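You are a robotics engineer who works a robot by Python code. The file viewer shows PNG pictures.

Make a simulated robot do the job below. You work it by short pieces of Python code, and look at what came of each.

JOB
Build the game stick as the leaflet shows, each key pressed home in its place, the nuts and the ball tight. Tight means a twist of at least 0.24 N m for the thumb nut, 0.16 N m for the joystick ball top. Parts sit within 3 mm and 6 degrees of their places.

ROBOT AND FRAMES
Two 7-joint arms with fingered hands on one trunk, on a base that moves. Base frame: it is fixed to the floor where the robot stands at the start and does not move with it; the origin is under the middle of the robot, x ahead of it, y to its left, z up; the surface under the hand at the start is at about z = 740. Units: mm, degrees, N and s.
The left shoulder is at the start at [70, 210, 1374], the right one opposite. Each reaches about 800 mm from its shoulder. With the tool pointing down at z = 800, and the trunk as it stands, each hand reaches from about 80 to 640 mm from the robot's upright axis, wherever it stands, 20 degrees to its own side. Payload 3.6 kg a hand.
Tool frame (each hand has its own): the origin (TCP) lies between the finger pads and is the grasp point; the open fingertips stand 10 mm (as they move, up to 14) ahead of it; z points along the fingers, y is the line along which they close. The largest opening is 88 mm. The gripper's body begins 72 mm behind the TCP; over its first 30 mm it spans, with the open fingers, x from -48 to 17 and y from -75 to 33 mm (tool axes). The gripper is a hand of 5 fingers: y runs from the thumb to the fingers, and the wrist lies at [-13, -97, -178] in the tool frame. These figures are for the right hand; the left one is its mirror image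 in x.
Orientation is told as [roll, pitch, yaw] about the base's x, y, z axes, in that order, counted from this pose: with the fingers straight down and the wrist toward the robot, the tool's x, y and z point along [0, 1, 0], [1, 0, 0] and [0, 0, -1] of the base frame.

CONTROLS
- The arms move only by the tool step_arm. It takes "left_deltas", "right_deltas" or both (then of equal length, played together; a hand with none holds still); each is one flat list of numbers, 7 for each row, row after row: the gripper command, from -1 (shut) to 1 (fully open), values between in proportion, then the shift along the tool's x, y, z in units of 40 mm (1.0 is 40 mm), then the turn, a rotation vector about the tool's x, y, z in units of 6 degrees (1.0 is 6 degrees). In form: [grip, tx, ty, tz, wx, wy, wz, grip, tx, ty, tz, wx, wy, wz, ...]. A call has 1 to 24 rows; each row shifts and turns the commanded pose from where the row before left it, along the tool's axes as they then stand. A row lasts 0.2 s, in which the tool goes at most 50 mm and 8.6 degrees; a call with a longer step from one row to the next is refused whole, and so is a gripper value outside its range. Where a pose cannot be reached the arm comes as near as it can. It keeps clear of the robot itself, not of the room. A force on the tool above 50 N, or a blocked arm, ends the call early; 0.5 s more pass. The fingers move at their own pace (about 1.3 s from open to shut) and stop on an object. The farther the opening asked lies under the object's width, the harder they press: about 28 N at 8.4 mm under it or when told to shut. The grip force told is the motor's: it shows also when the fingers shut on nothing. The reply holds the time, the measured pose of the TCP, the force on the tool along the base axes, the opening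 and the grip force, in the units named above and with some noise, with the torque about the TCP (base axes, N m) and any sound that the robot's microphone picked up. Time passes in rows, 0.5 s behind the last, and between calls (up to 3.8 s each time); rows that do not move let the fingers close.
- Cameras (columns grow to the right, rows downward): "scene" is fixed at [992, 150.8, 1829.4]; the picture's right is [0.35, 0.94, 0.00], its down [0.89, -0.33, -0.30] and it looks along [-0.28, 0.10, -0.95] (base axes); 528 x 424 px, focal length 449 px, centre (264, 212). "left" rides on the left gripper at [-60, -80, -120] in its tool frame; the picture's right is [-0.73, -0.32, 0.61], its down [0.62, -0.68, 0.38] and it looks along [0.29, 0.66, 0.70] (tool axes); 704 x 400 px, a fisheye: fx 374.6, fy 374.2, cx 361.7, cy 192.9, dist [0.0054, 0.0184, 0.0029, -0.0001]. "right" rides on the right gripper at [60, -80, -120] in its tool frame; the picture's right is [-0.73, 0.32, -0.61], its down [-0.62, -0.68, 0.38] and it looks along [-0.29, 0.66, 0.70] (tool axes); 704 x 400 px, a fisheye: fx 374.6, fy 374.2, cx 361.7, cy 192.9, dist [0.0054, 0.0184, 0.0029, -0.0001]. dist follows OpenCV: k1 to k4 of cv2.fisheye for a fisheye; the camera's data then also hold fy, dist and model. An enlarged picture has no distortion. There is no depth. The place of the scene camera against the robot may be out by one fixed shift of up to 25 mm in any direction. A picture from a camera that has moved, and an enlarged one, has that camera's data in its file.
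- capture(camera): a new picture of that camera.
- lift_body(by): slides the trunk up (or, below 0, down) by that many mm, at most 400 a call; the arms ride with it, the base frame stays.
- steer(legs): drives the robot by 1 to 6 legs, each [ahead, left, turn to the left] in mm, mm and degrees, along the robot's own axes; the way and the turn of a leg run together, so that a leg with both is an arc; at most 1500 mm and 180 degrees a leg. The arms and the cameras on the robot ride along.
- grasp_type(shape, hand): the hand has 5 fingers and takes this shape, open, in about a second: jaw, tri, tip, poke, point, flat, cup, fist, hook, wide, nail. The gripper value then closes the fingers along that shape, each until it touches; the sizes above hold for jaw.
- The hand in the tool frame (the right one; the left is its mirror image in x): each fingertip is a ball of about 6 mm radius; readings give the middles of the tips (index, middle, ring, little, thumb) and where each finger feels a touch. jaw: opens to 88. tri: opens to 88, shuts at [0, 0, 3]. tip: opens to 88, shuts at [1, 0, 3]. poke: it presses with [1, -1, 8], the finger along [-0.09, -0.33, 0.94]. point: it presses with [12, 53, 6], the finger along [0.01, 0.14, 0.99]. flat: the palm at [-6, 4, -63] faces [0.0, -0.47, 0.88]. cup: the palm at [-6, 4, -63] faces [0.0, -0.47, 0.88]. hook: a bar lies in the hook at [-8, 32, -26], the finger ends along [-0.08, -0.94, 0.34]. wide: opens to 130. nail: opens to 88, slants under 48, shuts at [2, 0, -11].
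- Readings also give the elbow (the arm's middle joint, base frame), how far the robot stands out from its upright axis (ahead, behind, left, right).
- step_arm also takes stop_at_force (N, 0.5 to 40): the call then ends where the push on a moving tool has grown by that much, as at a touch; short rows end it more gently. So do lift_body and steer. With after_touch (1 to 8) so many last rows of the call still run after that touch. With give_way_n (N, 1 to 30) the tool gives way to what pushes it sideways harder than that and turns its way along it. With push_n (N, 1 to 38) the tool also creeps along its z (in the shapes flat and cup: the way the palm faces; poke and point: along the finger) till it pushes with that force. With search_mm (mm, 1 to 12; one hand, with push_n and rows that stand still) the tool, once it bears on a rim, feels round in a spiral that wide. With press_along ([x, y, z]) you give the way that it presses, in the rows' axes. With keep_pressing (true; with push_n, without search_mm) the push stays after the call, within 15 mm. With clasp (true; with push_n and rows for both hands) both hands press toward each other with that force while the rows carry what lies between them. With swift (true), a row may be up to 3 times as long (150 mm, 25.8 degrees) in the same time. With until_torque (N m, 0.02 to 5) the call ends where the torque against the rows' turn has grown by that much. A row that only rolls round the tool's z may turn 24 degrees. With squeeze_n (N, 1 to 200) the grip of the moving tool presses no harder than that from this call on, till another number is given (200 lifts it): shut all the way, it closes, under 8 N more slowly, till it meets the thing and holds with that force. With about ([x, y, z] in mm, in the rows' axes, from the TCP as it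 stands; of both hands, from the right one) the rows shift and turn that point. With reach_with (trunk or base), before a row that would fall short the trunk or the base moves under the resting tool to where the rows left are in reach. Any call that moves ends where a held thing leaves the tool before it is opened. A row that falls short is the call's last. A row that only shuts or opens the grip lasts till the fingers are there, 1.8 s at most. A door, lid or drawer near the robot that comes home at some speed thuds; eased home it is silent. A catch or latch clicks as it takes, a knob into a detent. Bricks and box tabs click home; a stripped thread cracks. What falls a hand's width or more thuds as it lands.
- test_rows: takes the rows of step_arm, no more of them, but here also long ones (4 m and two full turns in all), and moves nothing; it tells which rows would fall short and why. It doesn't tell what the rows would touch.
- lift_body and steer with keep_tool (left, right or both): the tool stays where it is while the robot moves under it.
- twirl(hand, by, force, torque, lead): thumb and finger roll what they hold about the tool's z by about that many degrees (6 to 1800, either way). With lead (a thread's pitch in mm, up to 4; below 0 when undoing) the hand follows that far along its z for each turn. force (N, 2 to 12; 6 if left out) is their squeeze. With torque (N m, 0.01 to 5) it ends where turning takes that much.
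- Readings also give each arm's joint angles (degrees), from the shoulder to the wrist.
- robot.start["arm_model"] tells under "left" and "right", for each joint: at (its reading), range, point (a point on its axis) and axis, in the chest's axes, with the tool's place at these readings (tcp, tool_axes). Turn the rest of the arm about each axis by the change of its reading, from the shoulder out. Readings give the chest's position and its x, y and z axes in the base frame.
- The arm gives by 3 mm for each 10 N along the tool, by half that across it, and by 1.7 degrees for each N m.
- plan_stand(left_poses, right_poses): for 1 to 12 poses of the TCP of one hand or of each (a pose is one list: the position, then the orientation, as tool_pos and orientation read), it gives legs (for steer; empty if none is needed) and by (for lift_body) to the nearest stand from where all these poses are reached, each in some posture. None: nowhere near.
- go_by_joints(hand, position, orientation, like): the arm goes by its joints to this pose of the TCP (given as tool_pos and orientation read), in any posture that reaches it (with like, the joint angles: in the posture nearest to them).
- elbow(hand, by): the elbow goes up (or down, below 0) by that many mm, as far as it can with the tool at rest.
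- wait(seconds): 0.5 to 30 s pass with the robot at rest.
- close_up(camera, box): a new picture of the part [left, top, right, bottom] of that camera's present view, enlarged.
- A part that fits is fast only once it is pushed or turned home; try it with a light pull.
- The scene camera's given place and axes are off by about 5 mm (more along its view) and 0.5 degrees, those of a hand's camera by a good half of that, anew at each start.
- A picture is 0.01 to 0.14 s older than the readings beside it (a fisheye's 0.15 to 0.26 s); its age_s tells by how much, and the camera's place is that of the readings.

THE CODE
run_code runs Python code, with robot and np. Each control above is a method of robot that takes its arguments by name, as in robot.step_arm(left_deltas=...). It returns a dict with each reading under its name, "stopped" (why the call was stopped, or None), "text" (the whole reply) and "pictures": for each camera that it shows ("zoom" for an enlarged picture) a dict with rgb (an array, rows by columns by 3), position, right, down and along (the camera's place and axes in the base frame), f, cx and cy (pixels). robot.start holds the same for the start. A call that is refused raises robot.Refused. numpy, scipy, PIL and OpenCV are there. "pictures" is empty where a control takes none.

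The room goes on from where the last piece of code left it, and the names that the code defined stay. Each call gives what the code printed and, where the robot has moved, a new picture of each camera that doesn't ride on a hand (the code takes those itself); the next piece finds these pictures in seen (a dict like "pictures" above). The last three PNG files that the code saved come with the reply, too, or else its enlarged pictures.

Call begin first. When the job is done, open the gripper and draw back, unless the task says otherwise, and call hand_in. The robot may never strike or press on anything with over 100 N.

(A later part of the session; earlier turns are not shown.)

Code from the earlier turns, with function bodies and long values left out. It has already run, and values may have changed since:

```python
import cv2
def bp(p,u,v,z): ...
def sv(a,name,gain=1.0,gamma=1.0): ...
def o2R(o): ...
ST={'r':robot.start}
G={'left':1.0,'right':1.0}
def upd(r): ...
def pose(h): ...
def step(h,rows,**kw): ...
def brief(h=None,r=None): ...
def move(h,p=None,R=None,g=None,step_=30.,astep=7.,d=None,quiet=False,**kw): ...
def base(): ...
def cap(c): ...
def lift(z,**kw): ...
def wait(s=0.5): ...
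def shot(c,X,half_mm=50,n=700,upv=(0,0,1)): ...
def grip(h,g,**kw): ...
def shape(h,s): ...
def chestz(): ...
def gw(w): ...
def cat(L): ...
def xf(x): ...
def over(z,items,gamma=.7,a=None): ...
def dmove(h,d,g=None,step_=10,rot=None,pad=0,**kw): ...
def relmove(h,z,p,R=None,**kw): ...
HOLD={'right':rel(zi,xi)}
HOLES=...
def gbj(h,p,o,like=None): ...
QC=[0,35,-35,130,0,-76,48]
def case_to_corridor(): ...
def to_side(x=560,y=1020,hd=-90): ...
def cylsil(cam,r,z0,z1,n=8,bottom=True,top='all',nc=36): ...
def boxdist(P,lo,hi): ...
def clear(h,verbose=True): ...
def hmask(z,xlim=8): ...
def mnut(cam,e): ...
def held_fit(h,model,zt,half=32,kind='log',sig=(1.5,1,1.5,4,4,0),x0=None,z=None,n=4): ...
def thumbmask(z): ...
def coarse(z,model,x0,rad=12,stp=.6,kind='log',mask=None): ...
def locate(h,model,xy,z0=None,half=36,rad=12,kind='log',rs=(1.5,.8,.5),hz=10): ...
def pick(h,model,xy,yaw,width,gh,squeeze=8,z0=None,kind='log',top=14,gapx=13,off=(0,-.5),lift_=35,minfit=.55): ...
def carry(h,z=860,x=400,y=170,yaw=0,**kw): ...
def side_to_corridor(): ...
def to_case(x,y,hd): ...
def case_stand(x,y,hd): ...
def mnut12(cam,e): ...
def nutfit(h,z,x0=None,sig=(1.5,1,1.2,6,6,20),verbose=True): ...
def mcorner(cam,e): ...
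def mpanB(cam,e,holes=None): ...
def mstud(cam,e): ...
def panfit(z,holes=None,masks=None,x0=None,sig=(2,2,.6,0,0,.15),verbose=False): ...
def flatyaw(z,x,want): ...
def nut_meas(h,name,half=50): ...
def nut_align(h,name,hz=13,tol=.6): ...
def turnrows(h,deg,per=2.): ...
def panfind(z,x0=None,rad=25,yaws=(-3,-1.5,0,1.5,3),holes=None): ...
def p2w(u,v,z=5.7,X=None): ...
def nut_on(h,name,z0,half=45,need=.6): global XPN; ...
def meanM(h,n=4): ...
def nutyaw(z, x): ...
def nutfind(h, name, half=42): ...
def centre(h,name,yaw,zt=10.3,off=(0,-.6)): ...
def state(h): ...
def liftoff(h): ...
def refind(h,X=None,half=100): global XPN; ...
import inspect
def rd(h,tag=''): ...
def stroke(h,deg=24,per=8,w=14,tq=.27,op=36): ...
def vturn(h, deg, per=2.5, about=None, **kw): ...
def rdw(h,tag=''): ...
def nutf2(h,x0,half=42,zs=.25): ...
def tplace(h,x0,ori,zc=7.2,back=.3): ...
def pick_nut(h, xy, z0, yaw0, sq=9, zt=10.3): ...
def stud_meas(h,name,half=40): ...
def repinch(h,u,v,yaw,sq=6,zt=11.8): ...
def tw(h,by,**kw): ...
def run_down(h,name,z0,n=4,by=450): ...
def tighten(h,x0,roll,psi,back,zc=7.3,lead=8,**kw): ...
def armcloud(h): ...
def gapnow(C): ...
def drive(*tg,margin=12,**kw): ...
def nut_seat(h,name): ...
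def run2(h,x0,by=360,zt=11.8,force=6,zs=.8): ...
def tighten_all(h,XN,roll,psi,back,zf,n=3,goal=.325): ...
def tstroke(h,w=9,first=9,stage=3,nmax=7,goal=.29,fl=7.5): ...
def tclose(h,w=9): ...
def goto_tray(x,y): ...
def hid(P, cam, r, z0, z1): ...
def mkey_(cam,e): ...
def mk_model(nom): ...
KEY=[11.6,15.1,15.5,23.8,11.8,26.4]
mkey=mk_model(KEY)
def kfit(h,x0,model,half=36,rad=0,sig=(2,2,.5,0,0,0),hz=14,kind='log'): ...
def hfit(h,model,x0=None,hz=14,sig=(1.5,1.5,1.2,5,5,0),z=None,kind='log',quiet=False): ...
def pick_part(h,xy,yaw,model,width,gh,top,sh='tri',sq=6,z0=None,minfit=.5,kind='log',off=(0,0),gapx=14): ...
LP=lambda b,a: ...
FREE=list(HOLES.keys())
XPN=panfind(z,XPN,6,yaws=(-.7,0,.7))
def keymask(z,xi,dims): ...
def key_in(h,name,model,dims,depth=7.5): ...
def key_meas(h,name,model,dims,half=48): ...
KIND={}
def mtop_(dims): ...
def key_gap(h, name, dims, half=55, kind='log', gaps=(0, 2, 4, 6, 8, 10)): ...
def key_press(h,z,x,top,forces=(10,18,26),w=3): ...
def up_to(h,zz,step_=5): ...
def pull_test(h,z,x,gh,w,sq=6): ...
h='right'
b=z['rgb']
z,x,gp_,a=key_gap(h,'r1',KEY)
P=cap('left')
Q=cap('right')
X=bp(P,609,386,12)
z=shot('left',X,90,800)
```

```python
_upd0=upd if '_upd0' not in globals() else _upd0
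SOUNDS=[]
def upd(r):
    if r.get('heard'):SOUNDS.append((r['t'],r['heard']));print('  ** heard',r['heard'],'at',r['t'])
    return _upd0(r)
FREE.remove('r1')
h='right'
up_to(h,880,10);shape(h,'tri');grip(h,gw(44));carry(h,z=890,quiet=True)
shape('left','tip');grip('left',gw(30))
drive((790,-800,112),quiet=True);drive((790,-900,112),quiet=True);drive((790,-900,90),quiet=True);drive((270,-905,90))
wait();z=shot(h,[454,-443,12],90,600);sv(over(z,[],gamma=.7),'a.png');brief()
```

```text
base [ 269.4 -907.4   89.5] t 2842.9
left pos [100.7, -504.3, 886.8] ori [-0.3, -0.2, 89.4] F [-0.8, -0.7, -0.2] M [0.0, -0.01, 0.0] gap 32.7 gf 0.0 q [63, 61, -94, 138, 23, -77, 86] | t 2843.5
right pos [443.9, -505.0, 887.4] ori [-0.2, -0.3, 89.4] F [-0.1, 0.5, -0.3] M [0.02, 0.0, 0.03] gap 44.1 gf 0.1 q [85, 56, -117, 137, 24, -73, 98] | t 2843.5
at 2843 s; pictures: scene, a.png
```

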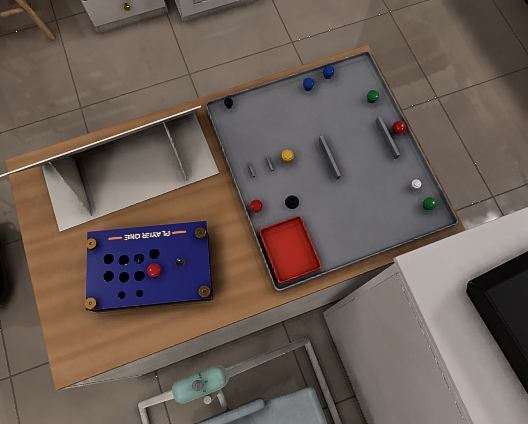

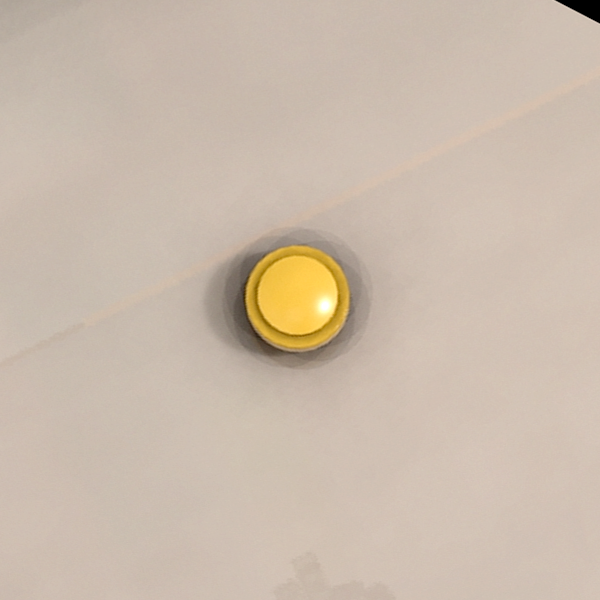

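```python
src=inspect.getsource(pick_part).replace("max(z0+hov+30,825)","z0+max(hov+30,78)");exec(src);PICK_SRC=src
h='right'
gbj(h,pose(h)[0],[0,0,base()[2]],QC)
lift(chestz()-350,stop_at_force=15);lift(chestz()-320,stop_at_force=15);brief()
a=pick_part(h,[454,-443],90,mkey,30.2,19.2,28.5,z0=1.0);sv(a,'a.png')
```

```text
right pos [442.9, -504.7, 887.4] ori [0.3, 0.0, 89.4] F [-0.6, -0.4, 0.8] M [-0.02, 0.01, 0.01] gap 44.1 gf 0.0 q [52, 59, -81, 138, 23, -80, 81] | t 2844.9
left pos [101.6, -506.2, 217.6] ori [-0.3, -0.2, 89.4] F [0.2, -0.3, -0.3] M [0.02, 0.01, -0.01] gap 32.7 gf 0.2 q [63, 60, -94, 138, 22, -77, 86] | t 2887.8
right pos [443.4, -506.6, 217.3] ori [0.2, 0.0, 89.4] F [-1.8, 0.1, 0.3] M [-0.01, 0.02, -0.03] gap 44.1 gf 0.0 q [51, 59, -80, 137, 22, -80, 81] | t 2887.8
part [ 451.99 -445.16    1.55] inl 0.7
part [ 451.67 -446.36    1.17] inl 0.9
part [ 451.68 -446.74    1.43] inl 0.81
part [ 451.96 -445.84    1.11] inl 0.77
 d [-1.14  2.45 -1.11]
part [ 451.26 -445.03    1.08] inl 0.86
 d [ 0.13 -0.49  0.02]
shut p [451.8, -445.2, 22.7] o [0.0, 0.2, 89.9] F [0.1 0.1 0. ] M [0.0, 0.03, -0.01] gap 24.9 4.1 [[8.0, 17.5, 3.4], [-0.3, -20.1, 2.0]] [[6.0, 14.2, 2.7], [-4.3, 14.2, 3.4], [-0.2, -15.2, 3.4]]  
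up p [450.9, -445.4, 64.5] o [-0.1, 0.2, 89.9] F [ 0.1 -0.3  0.1] M [0.0, -0.03, 0.03] gap 26.0 5.8 [[7.9, 17.4, 3.3], [-0.3, -20.1, 2.0]] [[5.2, 13.9, 3.0], [-5.7, 14.3, 3.8], [-0.1, -14.6, 1.9]]  
held [ 0.12 -0.18 21.58] tilt [0.26 0.39] inl 0.97
at 2904 s; pictures: scene, a.png
```

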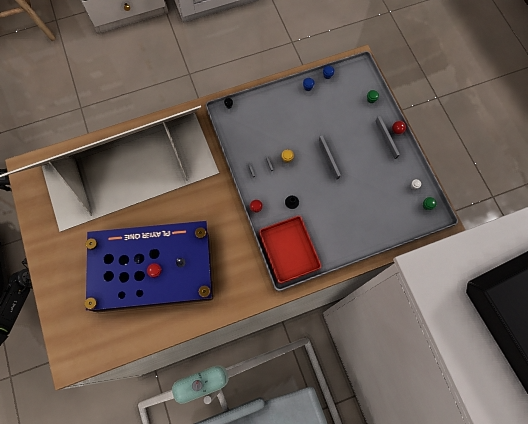

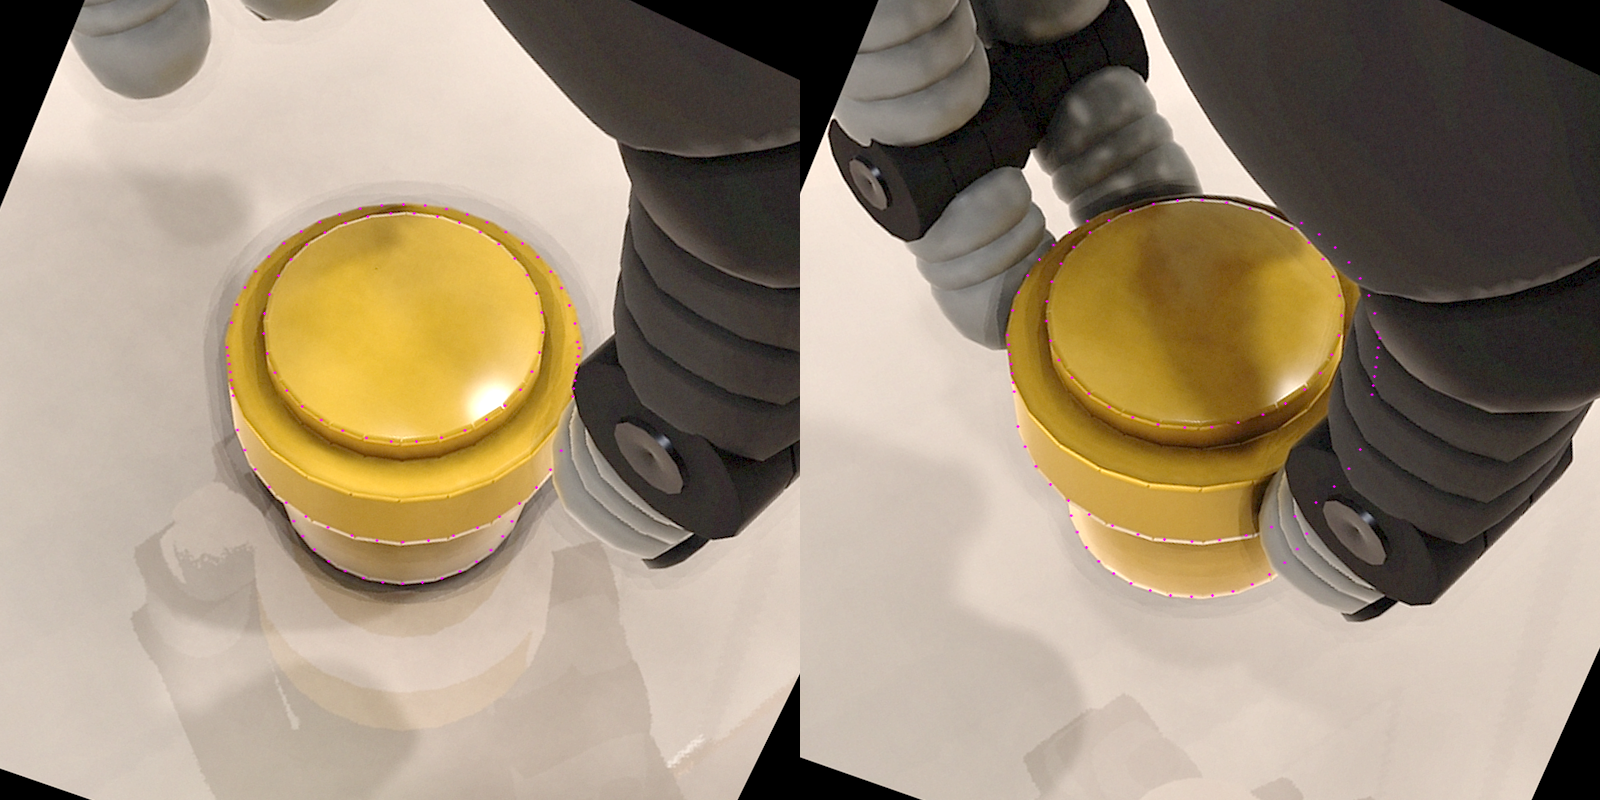

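```python
def best_yaw(name,rf=15.1,tri_=True,rng=range(100,171,5),opn=3.5):
    u,v,_=HOLES[name];c=p2w(u,v)[:2];res=[]
    for yw in rng:
        R=o2R([0,0,yw]);need=6.5
        for o in(0,opn):
            q=rf+5.5+o;T=[[7,np.sqrt(q*q-49),0],[-7,np.sqrt(q*q-49),0],[0,-q,0]] if tri_ else [[0,q,0],[0,-q,0]]
            for t in T:
                P=c+(R@t)[:2]
                for k,(uu,vv,r) in HOLES.items():
                    if k in FREE or k=='js':continue
                    d=np.linalg.norm(P-p2w(uu,vv)[:2])
                    for rr,hh in(((15.1,9.3),(11.8,12.2),(7,13.5)) if r>10 else ((11,9.3),(8,12.5))):
                        e=max(0,d-rr)
                        if e<7:need=max(need,hh+np.sqrt(49-e*e))
        res.append((round(need,1),abs(yw-125),yw))
    res.sort();return res[0][2],res[0][0]
def right_stand():
    b=base()
    if b[1]>-780:drive((b[0],-790,b[2]),quiet=True)
    b=base();drive((700,-790,b[2]),quiet=True);drive((700,-790,112),quiet=True);drive((700,-660,112),quiet=True);drive((700,-632,112))
def key_fit_in(h,name,model,dims,top):
    global XPN
    yw,need=best_yaw(name,dims[1],ST['r'][h+'_shape']=='tri');gh=HOLD[h][0][2]-3;depth=float(np.clip(gh-need,2.5,7));print('yaw',yw,'need',need,'depth',depth)
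    c=p2w(*HOLES[name][:2])
    move(h,[c[0],c[1],880],[0,0,yw],step_=20,quiet=True);clear(h,False)
    move(h,[c[0],c[1],850],[0,0,yw],step_=10,quiet=True)
    wait();z=shot(h,p2w(*HOLES[name][:2]),80,1000);XPN=panfind(z,XPN,5,yaws=(-.7,0,.7),holes=[k for k in FREE if k!='js'])
    hfit(h,model,kind=KIND.get(h,'log'),sig=(1.5,1.5,.6,4,4,0))
    a,c=key_in(h,name,model,dims,depth=depth);return a,c
h='right'
carry(h,z=215,step_=20,quiet=True);lift(chestz()+340);lift(1200);carry(h,z=890,quiet=True);carry('left',z=890,quiet=True)
drive((270,-905,90),quiet=True);right_stand();rdw(h)
for k in ('y1','g1'):print(k,best_yaw(k))
a,c=key_fit_in(h,'y1',mkey,KEY,28.5);sv(a,'a.png')
```

```text
base [ 700.  -629.   112.5] t 2927.2
 p [707.7, -199.8, 891.7] o [0.1, 0.0, 112.0] F [ 0.  -1.   0.7] M [0.01, 0.02, -0.02] gap 24.4 6.0 [[6.8, 17.6, 3.0], [-0.4, -20.2, 2.1]] [[5.3, 14.4, 2.7], [-5.6, 14.3, 2.3], [-0.1, -14.6, 2.2]]  
y1 (145, 6.5)
g1 (125, 6.5)
yaw 145 need 6.5 depth 7.0
panel [718.84 -23.73 789.97   0.     0.    75.5 ] 226 0.94
held [-0.15 -0.45 21.63] tilt [ 0.67 -0.54] inl 0.92
key-hole [ 2.54  1.04 30.89] tilt [ 0.65 -0.53] inl 0.93 0.97 121 in hand [-0.14 -0.44 21.63]
key-hole [ 0.51 -0.1   5.37] tilt [ 0.65 -0.58] inl 0.9 0.87 111 in hand [-0.12 -0.46 21.63]
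down p [729.6, -47.7, 817.6] o [-0.2, 0.3, 145.0] F [-2.   0.7  1.1] M [-0.01, 0.01, -0.02] gap 22.2 6.0 [[6.3, 15.2, 4.3], [-0.5, -17.8, 1.8]] [[6.5, 14.5, 4.0], [-6.1, 13.6, 2.7], [0.0, -15.2, 1.6]]  stopped in row 7 (right hand): the force on the tool changed by as much as was asked; the commanded pose now lies on the row's line, as far along as the tool got
key-hole [ 0.12 -0.71 -0.55] tilt [ 0.75 -0.02] inl 0.95 0.85 106 in hand [-0.04 -0.01 21.59]
key-hole [ 0.61 -1.66  1.5 ] tilt [ 1.67 -0.47] inl 0.87 0.81 101 in hand [-0.48 -0.42 21.61]
key-hole [-1.04 -0.21  3.88] tilt [-0.66 -0.05] inl 0.91 0.82 103 in hand [-0.   -0.86 21.67]
key-hole [0.48 0.31 3.07] tilt [-0.99 -0.19] inl 0.88 0.85 107 in hand [ 0.04 -0.95 21.69]
key-hole [ 0.14 -0.52  4.1 ] tilt [-0.98 -0.27] inl 0.88 0.9 114 in hand [ 0.05 -0.96 21.69]
down p [729.3, -46.7, 817.3] o [-0.2, 0.3, 145.0] F [ 0.1  0.4 -0.1] M [0.0, 0.02, -0.01] gap 19.1 5.8 [[6.8, 13.8, 3.3], [1.3, -17.6, 3.1]] [[7.9, 12.7, 3.1], [-6.6, 12.9, 3.2], [0.8, -15.7, 2.6]]  stopped in row 6 (right hand): the force on the tool changed by as much as was asked; the commanded pose now lies on the row's line, as far along as the tool got
key-hole [-0.25 -0.41 -0.83] tilt [0.09 1.5 ] inl 0.88 0.88 108 in hand [ 0.64 -0.8  21.71]
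key-hole [-0.97  0.02  1.4 ] tilt [-2.49  1.87] inl 0.89 0.79 90 in hand [ 1.14 -0.99 21.76]
key-hole [0.42 0.45 4.7 ] tilt [-1.15  1.63] inl 0.91 0.81 105 in hand [ 0.8  -0.86 21.73]
key-hole [0.49 0.49 4.6 ] tilt [-1.02  1.59] inl 0.91 0.88 113 in hand [ 0.75 -0.84 21.73]
key-hole [ 0.4  -0.06  3.73] tilt [-1.06  1.48] inl 0.91 0.83 105 in hand [ 0.74 -0.84 21.73]
down p [730.3, -45.9, 810.5] o [-0.1, 0.4, 144.9] F [ 1.8 -0.5  0. ] M [-0.03, 0.01, -0.02] gap 18.7 6.4 [[6.8, 13.8, 3.3], [0.5, -17.6, 2.8]] [[6.8, 13.2, 2.9], [-7.2, 13.1, 3.2], [-0.5, -16.4, 4.0]]  
key-hole [-0.08 -0.17 -6.65] tilt [-0.24  1.07] inl 0.83 0.8 96 in hand [ 0.4  -0.65 21.67]
at 2952 s; pictures: scene, a.png
```

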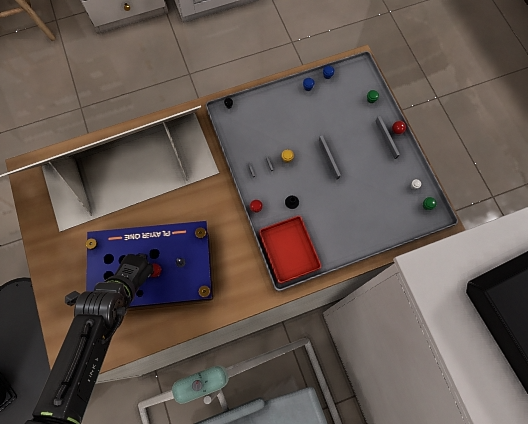

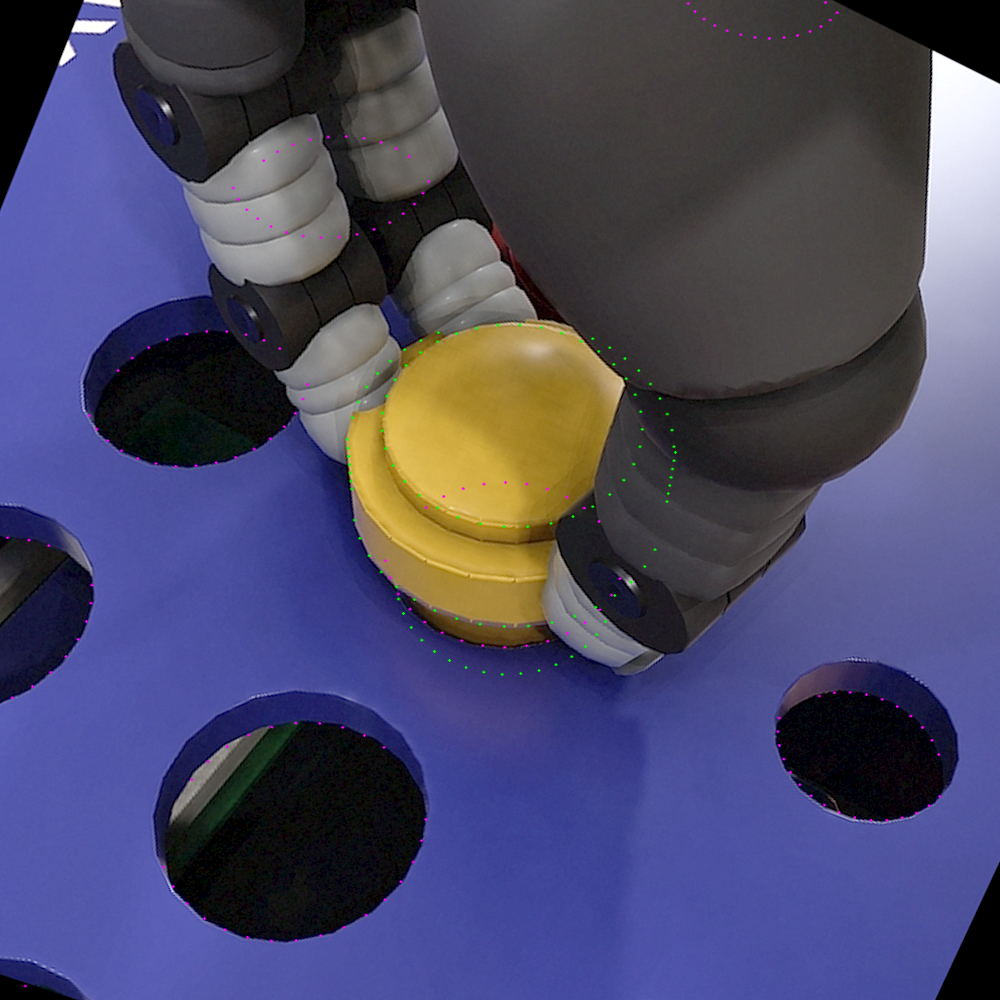

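```python
def key_press(h,z,x,top,forces=(8,16,24),w=3):
    grip(h,gw(w));R=pose(h)[1];tips=np.array(ST['r'][h+'_fingertips']);idx=[0,1,4] if ST['r'][h+'_shape']=='tri' else [0,4]
    cen=(tips[idx[:-1]].mean(0)+tips[4])/2*[1,1,0];n0=len(SOUNDS)
    relmove(h,z,x[:3]+[0,0,top+9+4]-R@cen,step_=6,pad=1,stop_at_force=3)
    dmove(h,[0,0,-9],step_=1.5,stop_at_force=2);rdw(h,'touch')
    for f in forces:
        r=step(h,[[G[h],0,0,0,0,0,0]]*8,push_n=f);rdw(h,'push %d'%f)
        if len(SOUNDS)>n0:break
    up_to(h,832);grip(h,gw(39));return SOUNDS[n0:]
def key_finish(h,name,dims,top,wopen=37,w=3,kind='log'):
    n0=len(SOUNDS)
    grip(h,gw(wopen));rdw(h,'open');up_to(h,832,4)
    z,x,g0,a=key_gap(h,name,dims,kind=kind)
    if g0>4 or max(abs(x[3:5]))>4:sv(a,'a.png');raise RuntimeError('key did not sink')
    key_press(h,z,x,top,w=w)
    z,x,g1,a=key_gap(h,name,dims,kind=kind);print(name,'gap',round(g0,2),'->',round(g1,2),SOUNDS[n0:])
    if name in FREE:FREE.remove(name)
    return a
h='right'
sv(key_finish(h,'y1',KEY,28.5),'a.png')
```

```text
open p [730.3, -45.9, 810.5] o [-0.1, 0.4, 144.9] F [-0.1  0.1 -0.1] M [-0.01, 0.0, -0.01] gap 36.9 0.0 [[7.2, 24.3, 2.7], [0.2, -26.0, 3.3]] []  
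y1 collar gap 1.39 off [-0.07 -0.07] tilt [0.77 0.48] inl 0.93 0.85 114
touch p [729.2, -47.6, 818.7] o [-0.1, 0.2, 144.9] F [-0.5 -0.7  0.2] M [0.04, -0.01, 0.02] gap 0.8 0.0 [[7.0, 8.1, 4.2], [0.0, -7.9, 2.4]] [[-5.6, 5.3, 10.4]]  stopped in row 5 (right hand): the force on the tool changed by as much as was asked; the commanded pose now lies on the row's line, as far along as the tool got
  ** heard snap at 2962.7
push 8 p [727.5, -47.9, 816.8] o [0.0, 0.0, 145.0] F [-1.2  0.9  6.6] M [-0.01, 0.07, 0.01] gap 5.3 6.4 [[6.2, 4.7, 2.9], [0.9, -3.2, -0.5]] [[2.4, 6.2, 7.3]] snap 
y1 collar gap 1.32 off [-0.14 -0.04] tilt [1.09 0.32] inl 0.8 0.89 120
y1 gap 1.39 -> 1.32 [(2962.7, 'snap')]
at 2966 s; pictures: scene, a.png
```

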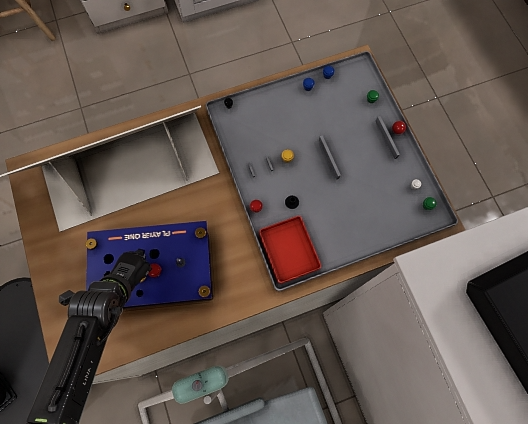

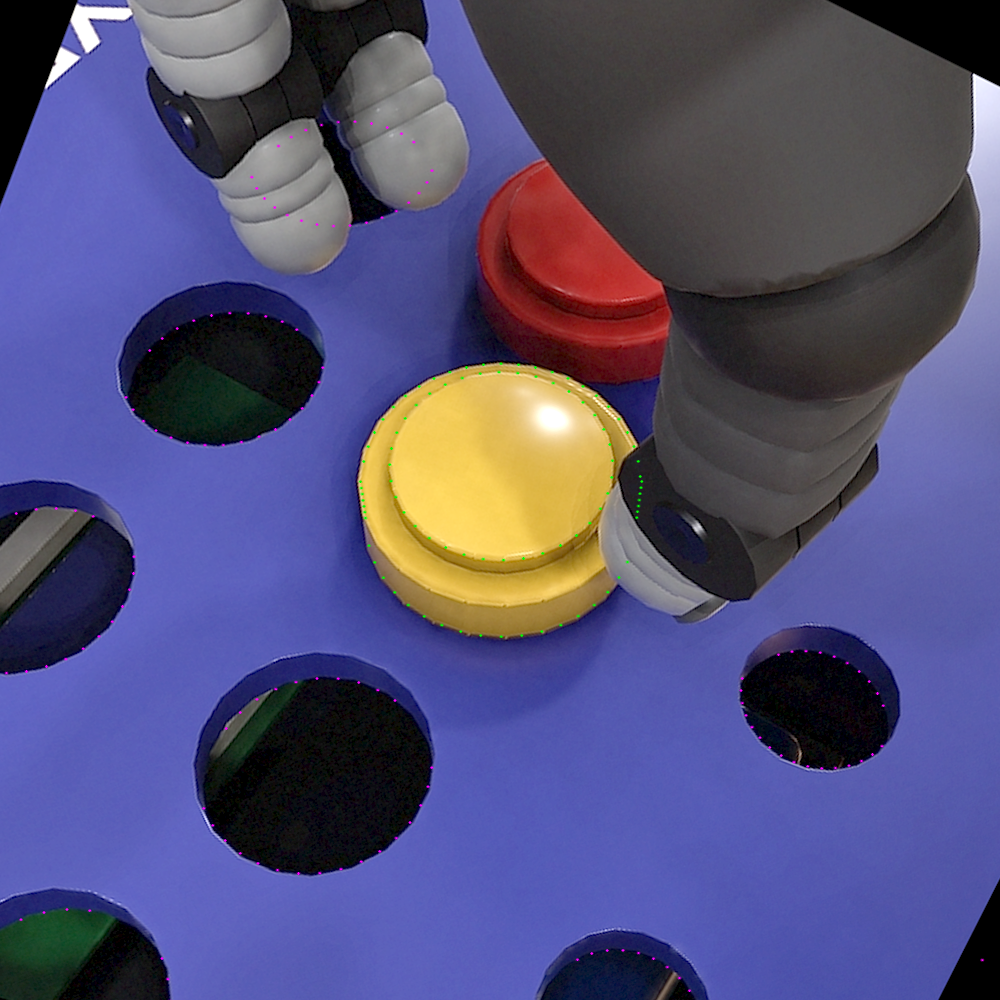

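```python
exec(PICK_SRC.replace("grip(h,-1,squeeze_n=sq)","grip(h,gw(width-10.5),squeeze_n=sq)"))
def key_press(h,z,x,top,forces=(8,18,26),w=3):
    grip(h,gw(w));R=pose(h)[1];tips=np.array(ST['r'][h+'_fingertips']);idx=[0,1,4] if ST['r'][h+'_shape']=='tri' else [0,4]
    cen=(tips[idx[:-1]].mean(0)+tips[4])/2*[1,1,0];n0=len(SOUNDS)
    relmove(h,z,x[:3]+[0,0,top+9+4]-R@cen,step_=6,pad=1,stop_at_force=3)
    dmove(h,[0,0,-9],step_=1.5,stop_at_force=2)
    for f in forces:
        r=step(h,[[G[h],0,0,0,0,0,0]]*8,push_n=f);rdw(h,'push %d'%f)
        if len(SOUNDS)>n0 and f>=18:break
    up_to(h,832);grip(h,gw(39));return SOUNDS[n0:]
def leave_case():
    up_to('right',885,12);carry('right',z=890,quiet=True)
    q=ST['r']['right_joint angles']
    if abs(q[2])>110:gbj('right',pose('right')[0],[0,0,base()[2]],QC)
def back_to_case():
    b=base();drive((-180,b[1],0),quiet=True);drive((-180,-760,0),(200,-800,0),quiet=True);right_stand()
def held(h):
    r=ST['r'];t=[q for q in (r.get(h+'_touch') or []) if q];print('holding: gap',r[h+'_finger_gap'],'force',r[h+'_gripper_force'],'touches',len(t))
    if len(t)<2:raise RuntimeError('nothing held')
h='right'
leave_case();goto_tray(-40,790)
a=pick_part(h,[469,662],5,mkey,30.2,19.2,28.5);sv(a,'a.png');clear(h)
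```

```text
base [-42.2 789.5   0.1] t 2992.2
part [467.13 664.09 746.85] inl 0.84
part [465.71 664.06 746.66] inl 0.86
part [466.07 665.42 746.42] inl 0.83
 d [-0.14  1.38 -1.  ]
part [465.94 664.37 746.44] inl 0.84
 d [0.04 0.18 0.34]
shut p [464.9, 664.5, 767.8] o [0.0, 0.1, 4.7] F [-0.1  0.1 -0.2] M [0.01, 0.0, -0.03] gap 26.6 6.4 [[7.7, 18.7, 3.3], [1.0, -19.0, 2.1]] [[5.3, 14.7, 3.2], [-7.0, 14.7, 2.4], [0.9, -14.5, 2.4]]  
up p [466.1, 665.3, 808.2] o [0.0, 0.1, 4.7] F [ 0.1  0.4 -0.2] M [-0.01, 0.0, -0.02] gap 26.8 6.4 [[7.7, 18.7, 3.3], [0.1, -18.5, 1.7]] [[6.0, 15.1, 3.2], [-6.2, 14.9, 3.6], [1.5, -13.4, 2.0]]  
held [ 0.8   0.47 21.52] tilt [0.51 0.25] inl 0.88
right elbow [ 233.  396. 1059.] wrist [370. 644. 986.] leaflet [324. 324. 460.] counter [688. 550. 454.]
at 3006 s; pictures: scene, a.png
```

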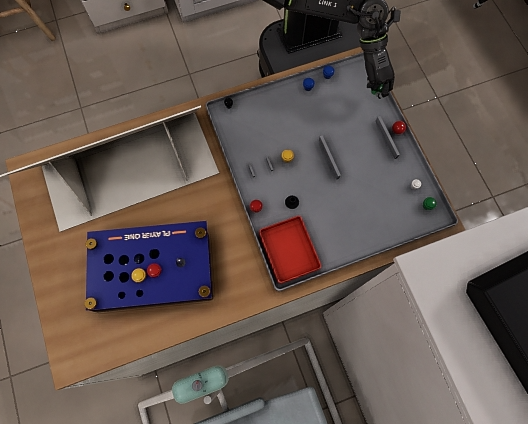

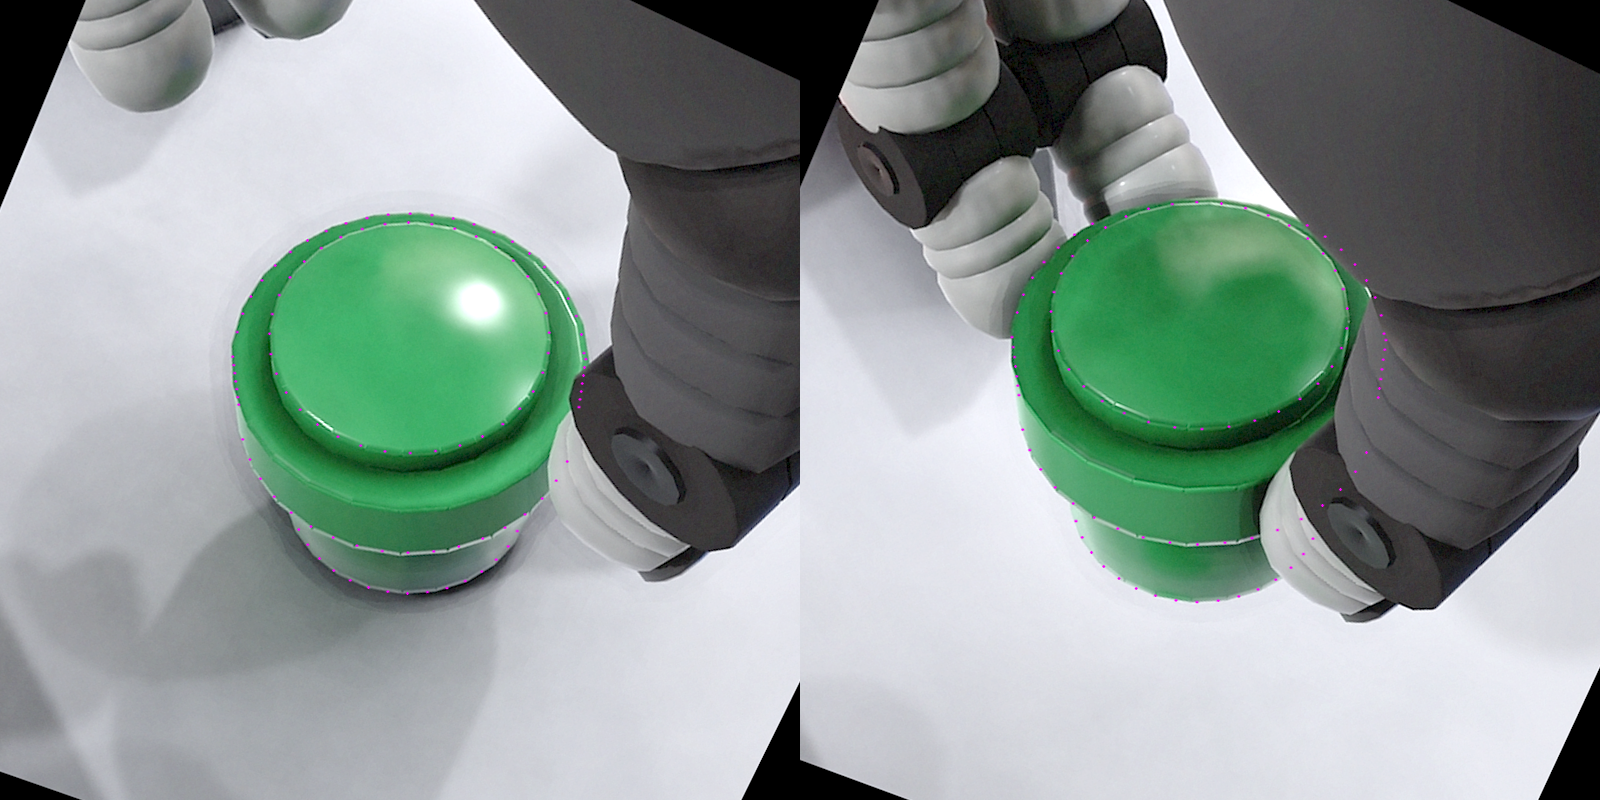

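```python
def key_in(h,name,model,dims,depth=7.5):
    for tr in range(7):
        for it in range(5):
            z,xp,xi,c=key_meas(h,name,model,dims);Rp=xf(xp)[1];e=np.hypot(*c[:2])
            if e<.55 and c[2]<5:break
            hz=3.0 if e<4 else max(c[2],8)
            dmove(h,-Rp@np.r_[c[:2],0]*(1 if e>3 else .8)+[0,0,(hz-c[2])*(abs(hz-c[2])>1.5)],step_=4,pad=1,stop_at_force=2.5)
        r=dmove(h,[0,0,-(c[2]+depth)],step_=1.5,stop_at_force=2.5);rdw(h,'down')
        z,xp,xi,c=key_meas(h,name,model,dims)
        if -2.3<c[2]<.6 and np.hypot(*c[:2])<1.2:
            dmove(h,-xf(xp)[1]@np.r_[c[:2],0]*1.3,step_=1,pad=1,stop_at_force=3)
            r=dmove(h,[0,0,-(c[2]+depth)],step_=1.5,stop_at_force=3);rdw(h,'nudge')
            z,xp,xi,c=key_meas(h,name,model,dims)
        if c[2]<-2.2:break
        dmove(h,-xf(xp)[1]@np.r_[c[:2],0]*.7+[0,0,2.5],step_=2,pad=1)
    a=over(z,[(lambda c,e:mpanB(c,e,FREE),xp),(model,xi)],gamma=.6)
    if c[2]>-2.2:sv(a,'a.png');raise RuntimeError('not in')
    return a,c
def deliver(name,model=None,dims=None,top=28.5,wopen=37,w=3,kind='log'):
    h='right';model=model or mkey;dims=dims or KEY
    dmove(h,[0,0,50],step_=15);carry(h,z=890,step_=20,quiet=True);held(h)
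    back_to_case();held(h)
    a,c=key_fit_in(h,name,model,dims,top)
    b=key_finish(h,name,dims,top,wopen,w,kind);sv(np.hstack([cv2.resize(a,(700,700)),cv2.resize(b,(700,700))]),'a.png')
deliver('g1')
```

```text
holding: gap 26.7 force 6.1 touches 3
base [ 703.1 -636.6  111.7] t 3035.6
holding: gap 26.3 force 6.1 touches 3
yaw 135 need 6.5 depth 7.0
panel [717.93 -22.77 789.34   0.     0.    75.49] 204 0.85
held [ 1.17  0.83 21.58] tilt [-2.14  1.79] inl 0.88
key-hole [-1.6   2.33 32.44] tilt [-1.96  1.38] inl 0.81 0.97 126 in hand [ 1.16  0.78 21.61]
key-hole [-0.51  1.19  2.74] tilt [-1.69  0.9 ] inl 0.83 0.84 119 in hand [ 0.99  0.57 21.64]
key-hole [ 0.65 -0.71  2.33] tilt [ 0.99 -0.5 ] inl 0.78 0.78 111 in hand [ 0.26  0.66 21.61]
key-hole [ 1.18 -0.53  2.57] tilt [ 2.16 -1.72] inl 0.97 0.8 118 in hand [-0.45  0.68 21.57]
key-hole [-0.6  -0.48  2.07] tilt [ 1.29 -0.6 ] inl 0.9 0.77 103 in hand [-0.23  0.5  21.59]
down p [721.6, -81.0, 810.7] o [0.1, 0.1, 135.0] F [ 0.5  0.1 -0.6] M [-0.01, 0.01, -0.01] gap 25.1 5.6 [[8.3, 16.9, 3.3], [0.1, -17.2, 1.4]] [[6.0, 15.5, 3.0], [-6.1, 15.2, 2.7], [0.1, -13.8, 2.0]]  
key-hole [-0.06  0.24 -7.17] tilt [ 0.5  -0.88] inl 0.8 0.79 112 in hand [ 0.23  0.45 21.61]
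open p [721.8, -81.1, 810.6] o [0.1, 0.1, 135.0] F [-0.2 -0.4  0.1] M [-0.01, -0.01, -0.02] gap 37.1 0.0 [[7.9, 24.0, 3.6], [0.1, -23.9, 2.2]] []  
g1 collar gap 1.37 off [-0.14  0.03] tilt [ 0.83 -0.05] inl 0.89 0.85 129
  ** heard snap at 3059.1
push 8 p [720.3, -80.3, 817.5] o [0.0, -0.1, 135.0] F [0.2 0.9 6.5] M [0.03, 0.01, -0.03] gap 3.3 0.1 [[6.3, 6.9, 3.6], [0.0, -9.1, 1.5]] [[-3.9, 4.9, 8.6], [2.7, -11.1, 9.2]]  
push 18 p [720.1, -80.1, 817.6] o [0.0, -0.1, 135.0] F [ 2.6  0.9 16.3] M [-0.01, -0.11, 0.0] gap 2.1 0.0 [[6.3, 6.9, 3.6], [0.0, -7.8, 3.1]] [[-3.5, 4.7, 8.5], [2.0, -11.3, 9.6]]  
g1 collar gap 1.39 off [-0.15 -0.  ] tilt [1.04 0.01] inl 0.85 0.89 129
g1 gap 1.37 -> 1.39 [(3059.1, 'snap')]
at 3066 s; pictures: scene, a.png
```

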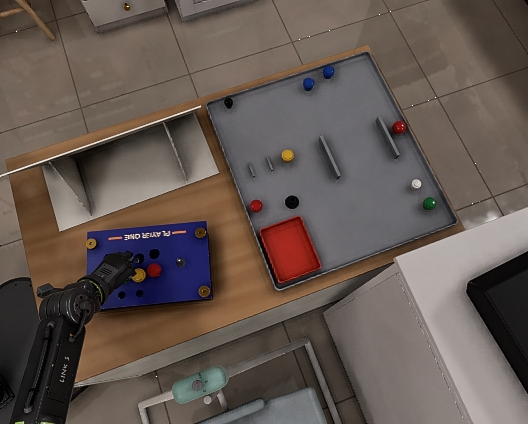

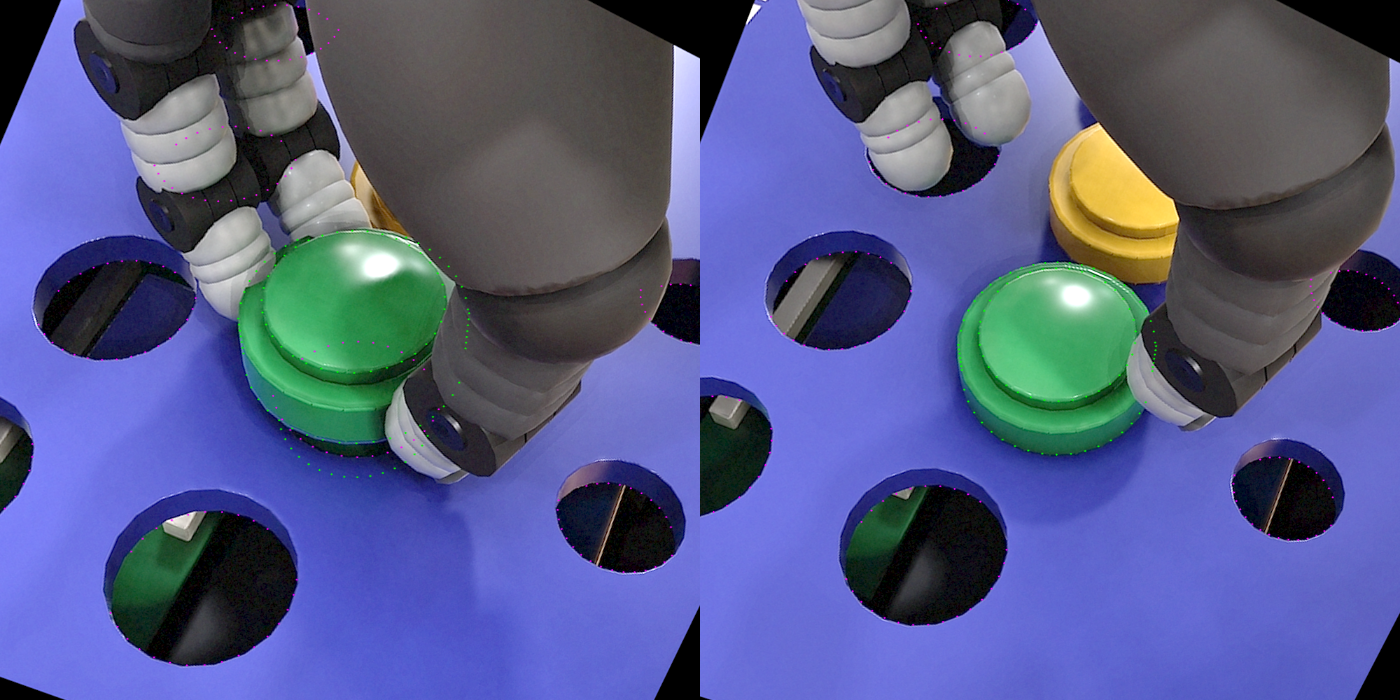

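```python
h='right'
leave_case();goto_tray(-110,720)
a=pick_part(h,[353,582],0,mkey,30.2,19.2,28.5);sv(a,'b.png');clear(h)
deliver('b1')
```

```text
base [-107.7  721.4   -0.4] t 3091.4
part [355.09 581.71 746.76] inl 0.89
part [354.83 582.12 746.44] inl 0.8
part [355.46 581.14 746.46] inl 0.82
 d [-0.11  1.02 -1.01]
shut p [355.7, 580.5, 769.8] o [0.2, 0.1, -0.4] F [-0.2  0.2  0. ] M [0.0, 0.0, -0.03] gap 27.8 5.4 [[7.0, 18.7, 3.2], [0.2, -19.2, 2.3]] [[5.4, 14.9, 2.7], [-5.0, 15.6, 2.7], [-1.6, -14.2, 1.8]]  
up p [354.4, 580.7, 807.6] o [0.2, 0.1, -0.4] F [0.3 0.2 0.4] M [0.01, 0.0, 0.04] gap 27.3 6.0 [[7.5, 19.5, 2.0], [0.3, -18.1, 1.7]] [[5.7, 16.0, 2.7], [-5.6, 16.4, 3.5], [-0.8, -14.3, 2.2]]  
held [ 0.4   0.77 22.39] tilt [0.47 0.21] inl 0.9
right elbow [ 140.  309. 1054.] wrist [257. 569. 987.] leaflet [350. 347. 391.] counter [788. 663. 566.]
holding: gap 26.4 force 6.4 touches 3
base [ 702.9 -632.2  111.9] t 3131.6
holding: gap 26.3 force 6.0 touches 3
yaw 125 need 6.5 depth 7.0
panel [718.86 -23.12 790.29   0.     0.    75.45] 174 0.74
held [ 0.59  0.96 22.43] tilt [0.42 0.14] inl 0.95
key-hole [ 1.61  1.55 32.37] tilt [0.41 0.14] inl 0.9 0.9 76 in hand [ 0.56  0.95 22.44]
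key-hole [0.54 0.6  2.39] tilt [ 0.23 -0.07] inl 0.93 0.8 79 in hand [ 0.55  0.85 22.45]
key-hole [0.25 0.1  1.74] tilt [ 0.29 -0.17] inl 0.92 0.76 74 in hand [ 0.49  0.82 22.45]
down p [706.4, -114.7, 811.2] o [0.0, -0.2, 124.9] F [ 0.4  0.1 -0.3] M [0.0, -0.02, 0.0] gap 25.7 5.8 [[8.2, 17.4, 2.9], [0.7, -17.4, 2.2]] [[6.4, 16.0, 2.5], [-5.3, 16.3, 2.6], [0.4, -13.7, 2.2]]  
key-hole [-0.76  0.02 -7.25] tilt [-0.62 -0.7 ] inl 0.93 0.62 53 in hand [ 0.39  0.71 22.44]
open p [706.3, -114.7, 811.2] o [0.0, -0.2, 124.9] F [ 0.1  0.1 -0.1] M [0.03, -0.01, 0.02] gap 37.5 0.0 [[7.9, 24.2, 3.1], [0.1, -24.3, 2.3]] []  
b1 collar gap 1.25 off [-0.09 -0.1 ] tilt [0.79 0.13] inl 0.81 0.74 72
  ** heard snap at 3150.9
push 8 p [706.3, -114.0, 818.0] o [-0.4, -0.2, 125.1] F [-0.2 -0.7  6.3] M [0.04, -0.03, 0.03] gap 2.7 0.1 [[6.3, 7.9, 2.2], [0.3, -8.6, 2.4]] [[-5.6, 3.5, 9.2], [1.4, -9.3, 10.1]]  
push 18 p [704.8, -113.4, 817.6] o [-0.3, -0.1, 125.1] F [ 1.1 -0.9 16. ] M [-0.1, -0.07, 0.02] gap 3.8 4.5 [[6.3, 7.9, 2.2], [-1.0, -7.9, 2.2]] [[4.1, 8.6, 9.1], [-6.6, 2.2, 8.2], [1.7, -10.5, 9.3]]  
b1 collar gap 1.05 off [-0.08 -0.05] tilt [ 0.8  -0.16] inl 0.78 0.74 72
b1 gap 1.25 -> 1.05 [(3150.9, 'snap')]
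at 3159 s; pictures: scene, b.png, a.png
```

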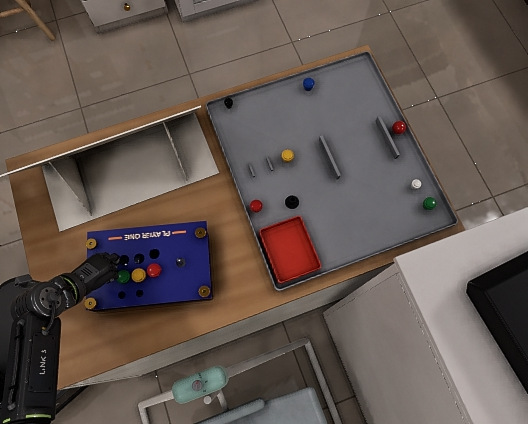

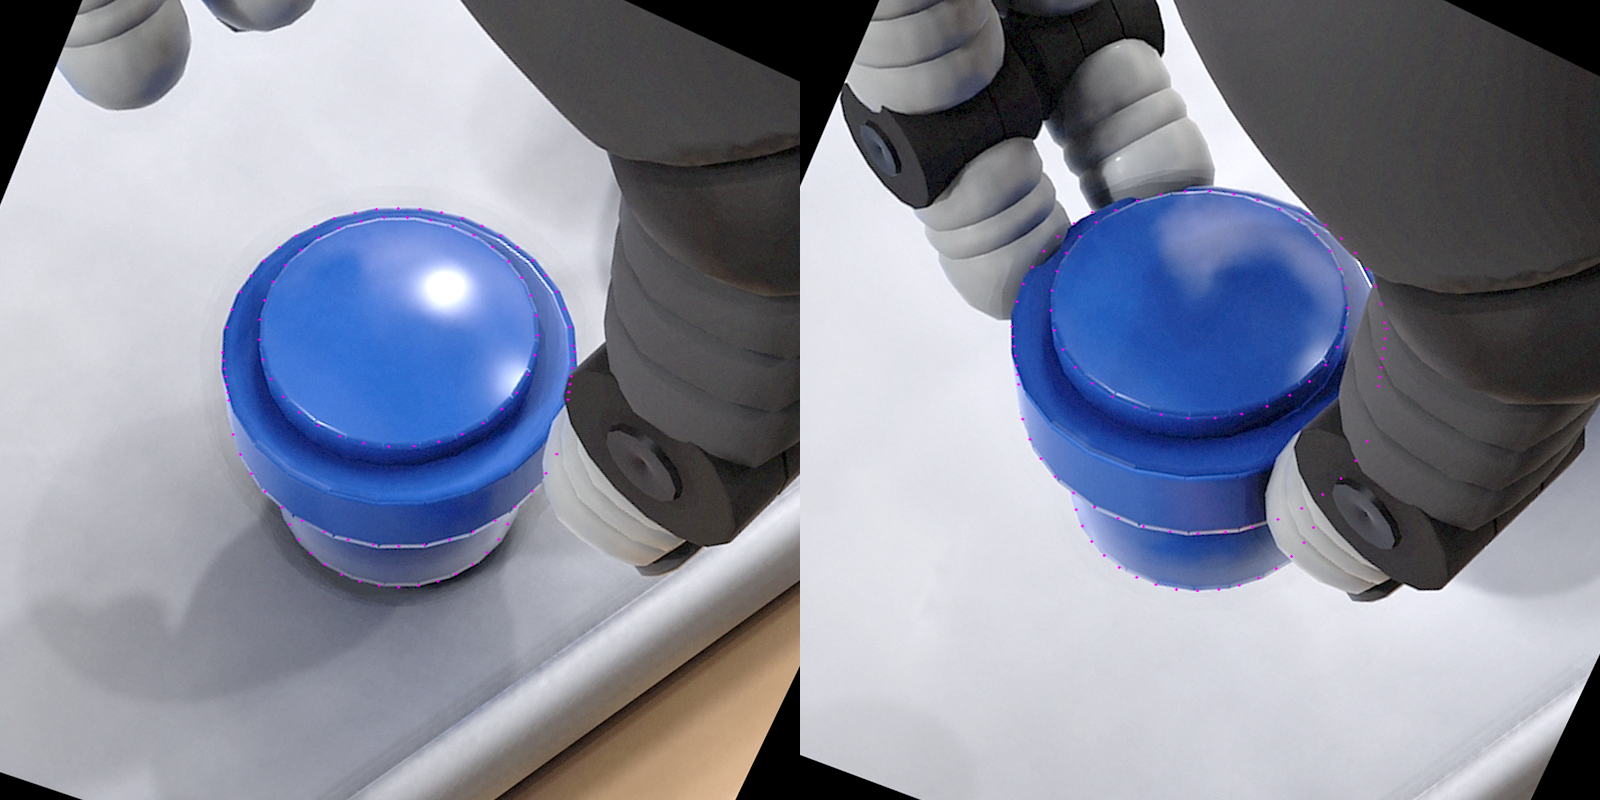

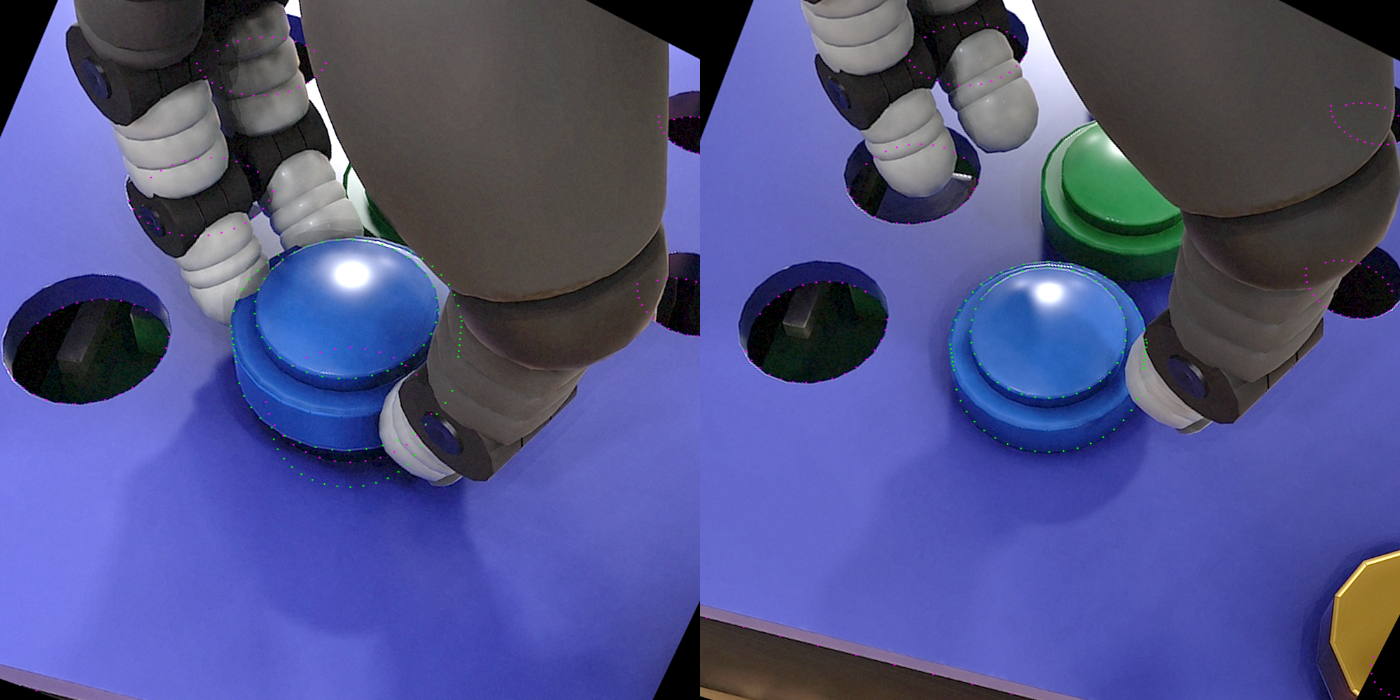

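```python
_mpanB0=mpanB if '_mpanB0' not in globals() else _mpanB0
def mpanB(cam,e,holes=None):
    hs=[k for k in (FREE if holes is None else holes)];L=[_mpanB0(cam,e,hs)]
    for k,(u,v,r) in HOLES.items():
        if k not in FREE and r>11 and k not in SKIP:
            o=np.array([u,-v,5.7-KEY[2]+1.2]);P,T=mtop_(KEY)(np.array(cam)-o,[]);L.append((P[::2]+o,T[::2]))
    return cat(L)
SKIP=set()
h='right'
c=p2w(*HOLES['y1'][:2]);move(h,[c[0],c[1],834],[0,0,130],step_=10,quiet=True)
SKIP={'y1'};z,x,g0,a=key_gap(h,'y1',KEY);key_press(h,z,x,28.5,forces=(18,));z,x,g0,a=key_gap(h,'y1',KEY);SKIP=set();sv(a,'a.png')
leave_case()
def goto_far(x,y,hd):
    case_to_corridor();drive((-180,-760,0),(-180,200,0),quiet=True);drive((-180,1200,0),(200,1250,0),quiet=True);drive((200,1250,hd),quiet=True);drive((x-40,1130,hd),quiet=True);drive((x,y,hd))
goto_far(400,1060,-23);clear('left');clear('right')
```

```text
y1 collar gap 1.34 off [-0.15  0.03] tilt [ 0.98 -0.05] inl 0.83 0.69 128
push 18 p [729.2, -47.5, 817.3] o [-0.3, -0.2, 130.0] F [ 1.5 -0.1 15.1] M [-0.03, -0.11, 0.0] gap 2.4 0.0 [[8.1, 8.1, 2.5], [0.0, -8.5, 3.2]] [[-6.3, 4.6, 9.8], [0.2, -10.4, 10.1]]  
y1 collar gap 1.46 off [-0.16  0.03] tilt [ 1.08 -0.02] inl 0.82 0.74 134
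base [ 400.3 1060.2  -23.1] t 3206.6
left elbow [ 791. 1402. 1124.] wrist [ 750. 1117. 1069.] leaflet [1059.  962.  945.] counter [445. 232. 137.]
right elbow [ 414.  557. 1096.] wrist [ 606.  776. 1068.] leaflet [385. 385. 593.] counter [507. 314. 220.]
at 3207 s; pictures: scene, a.png
```

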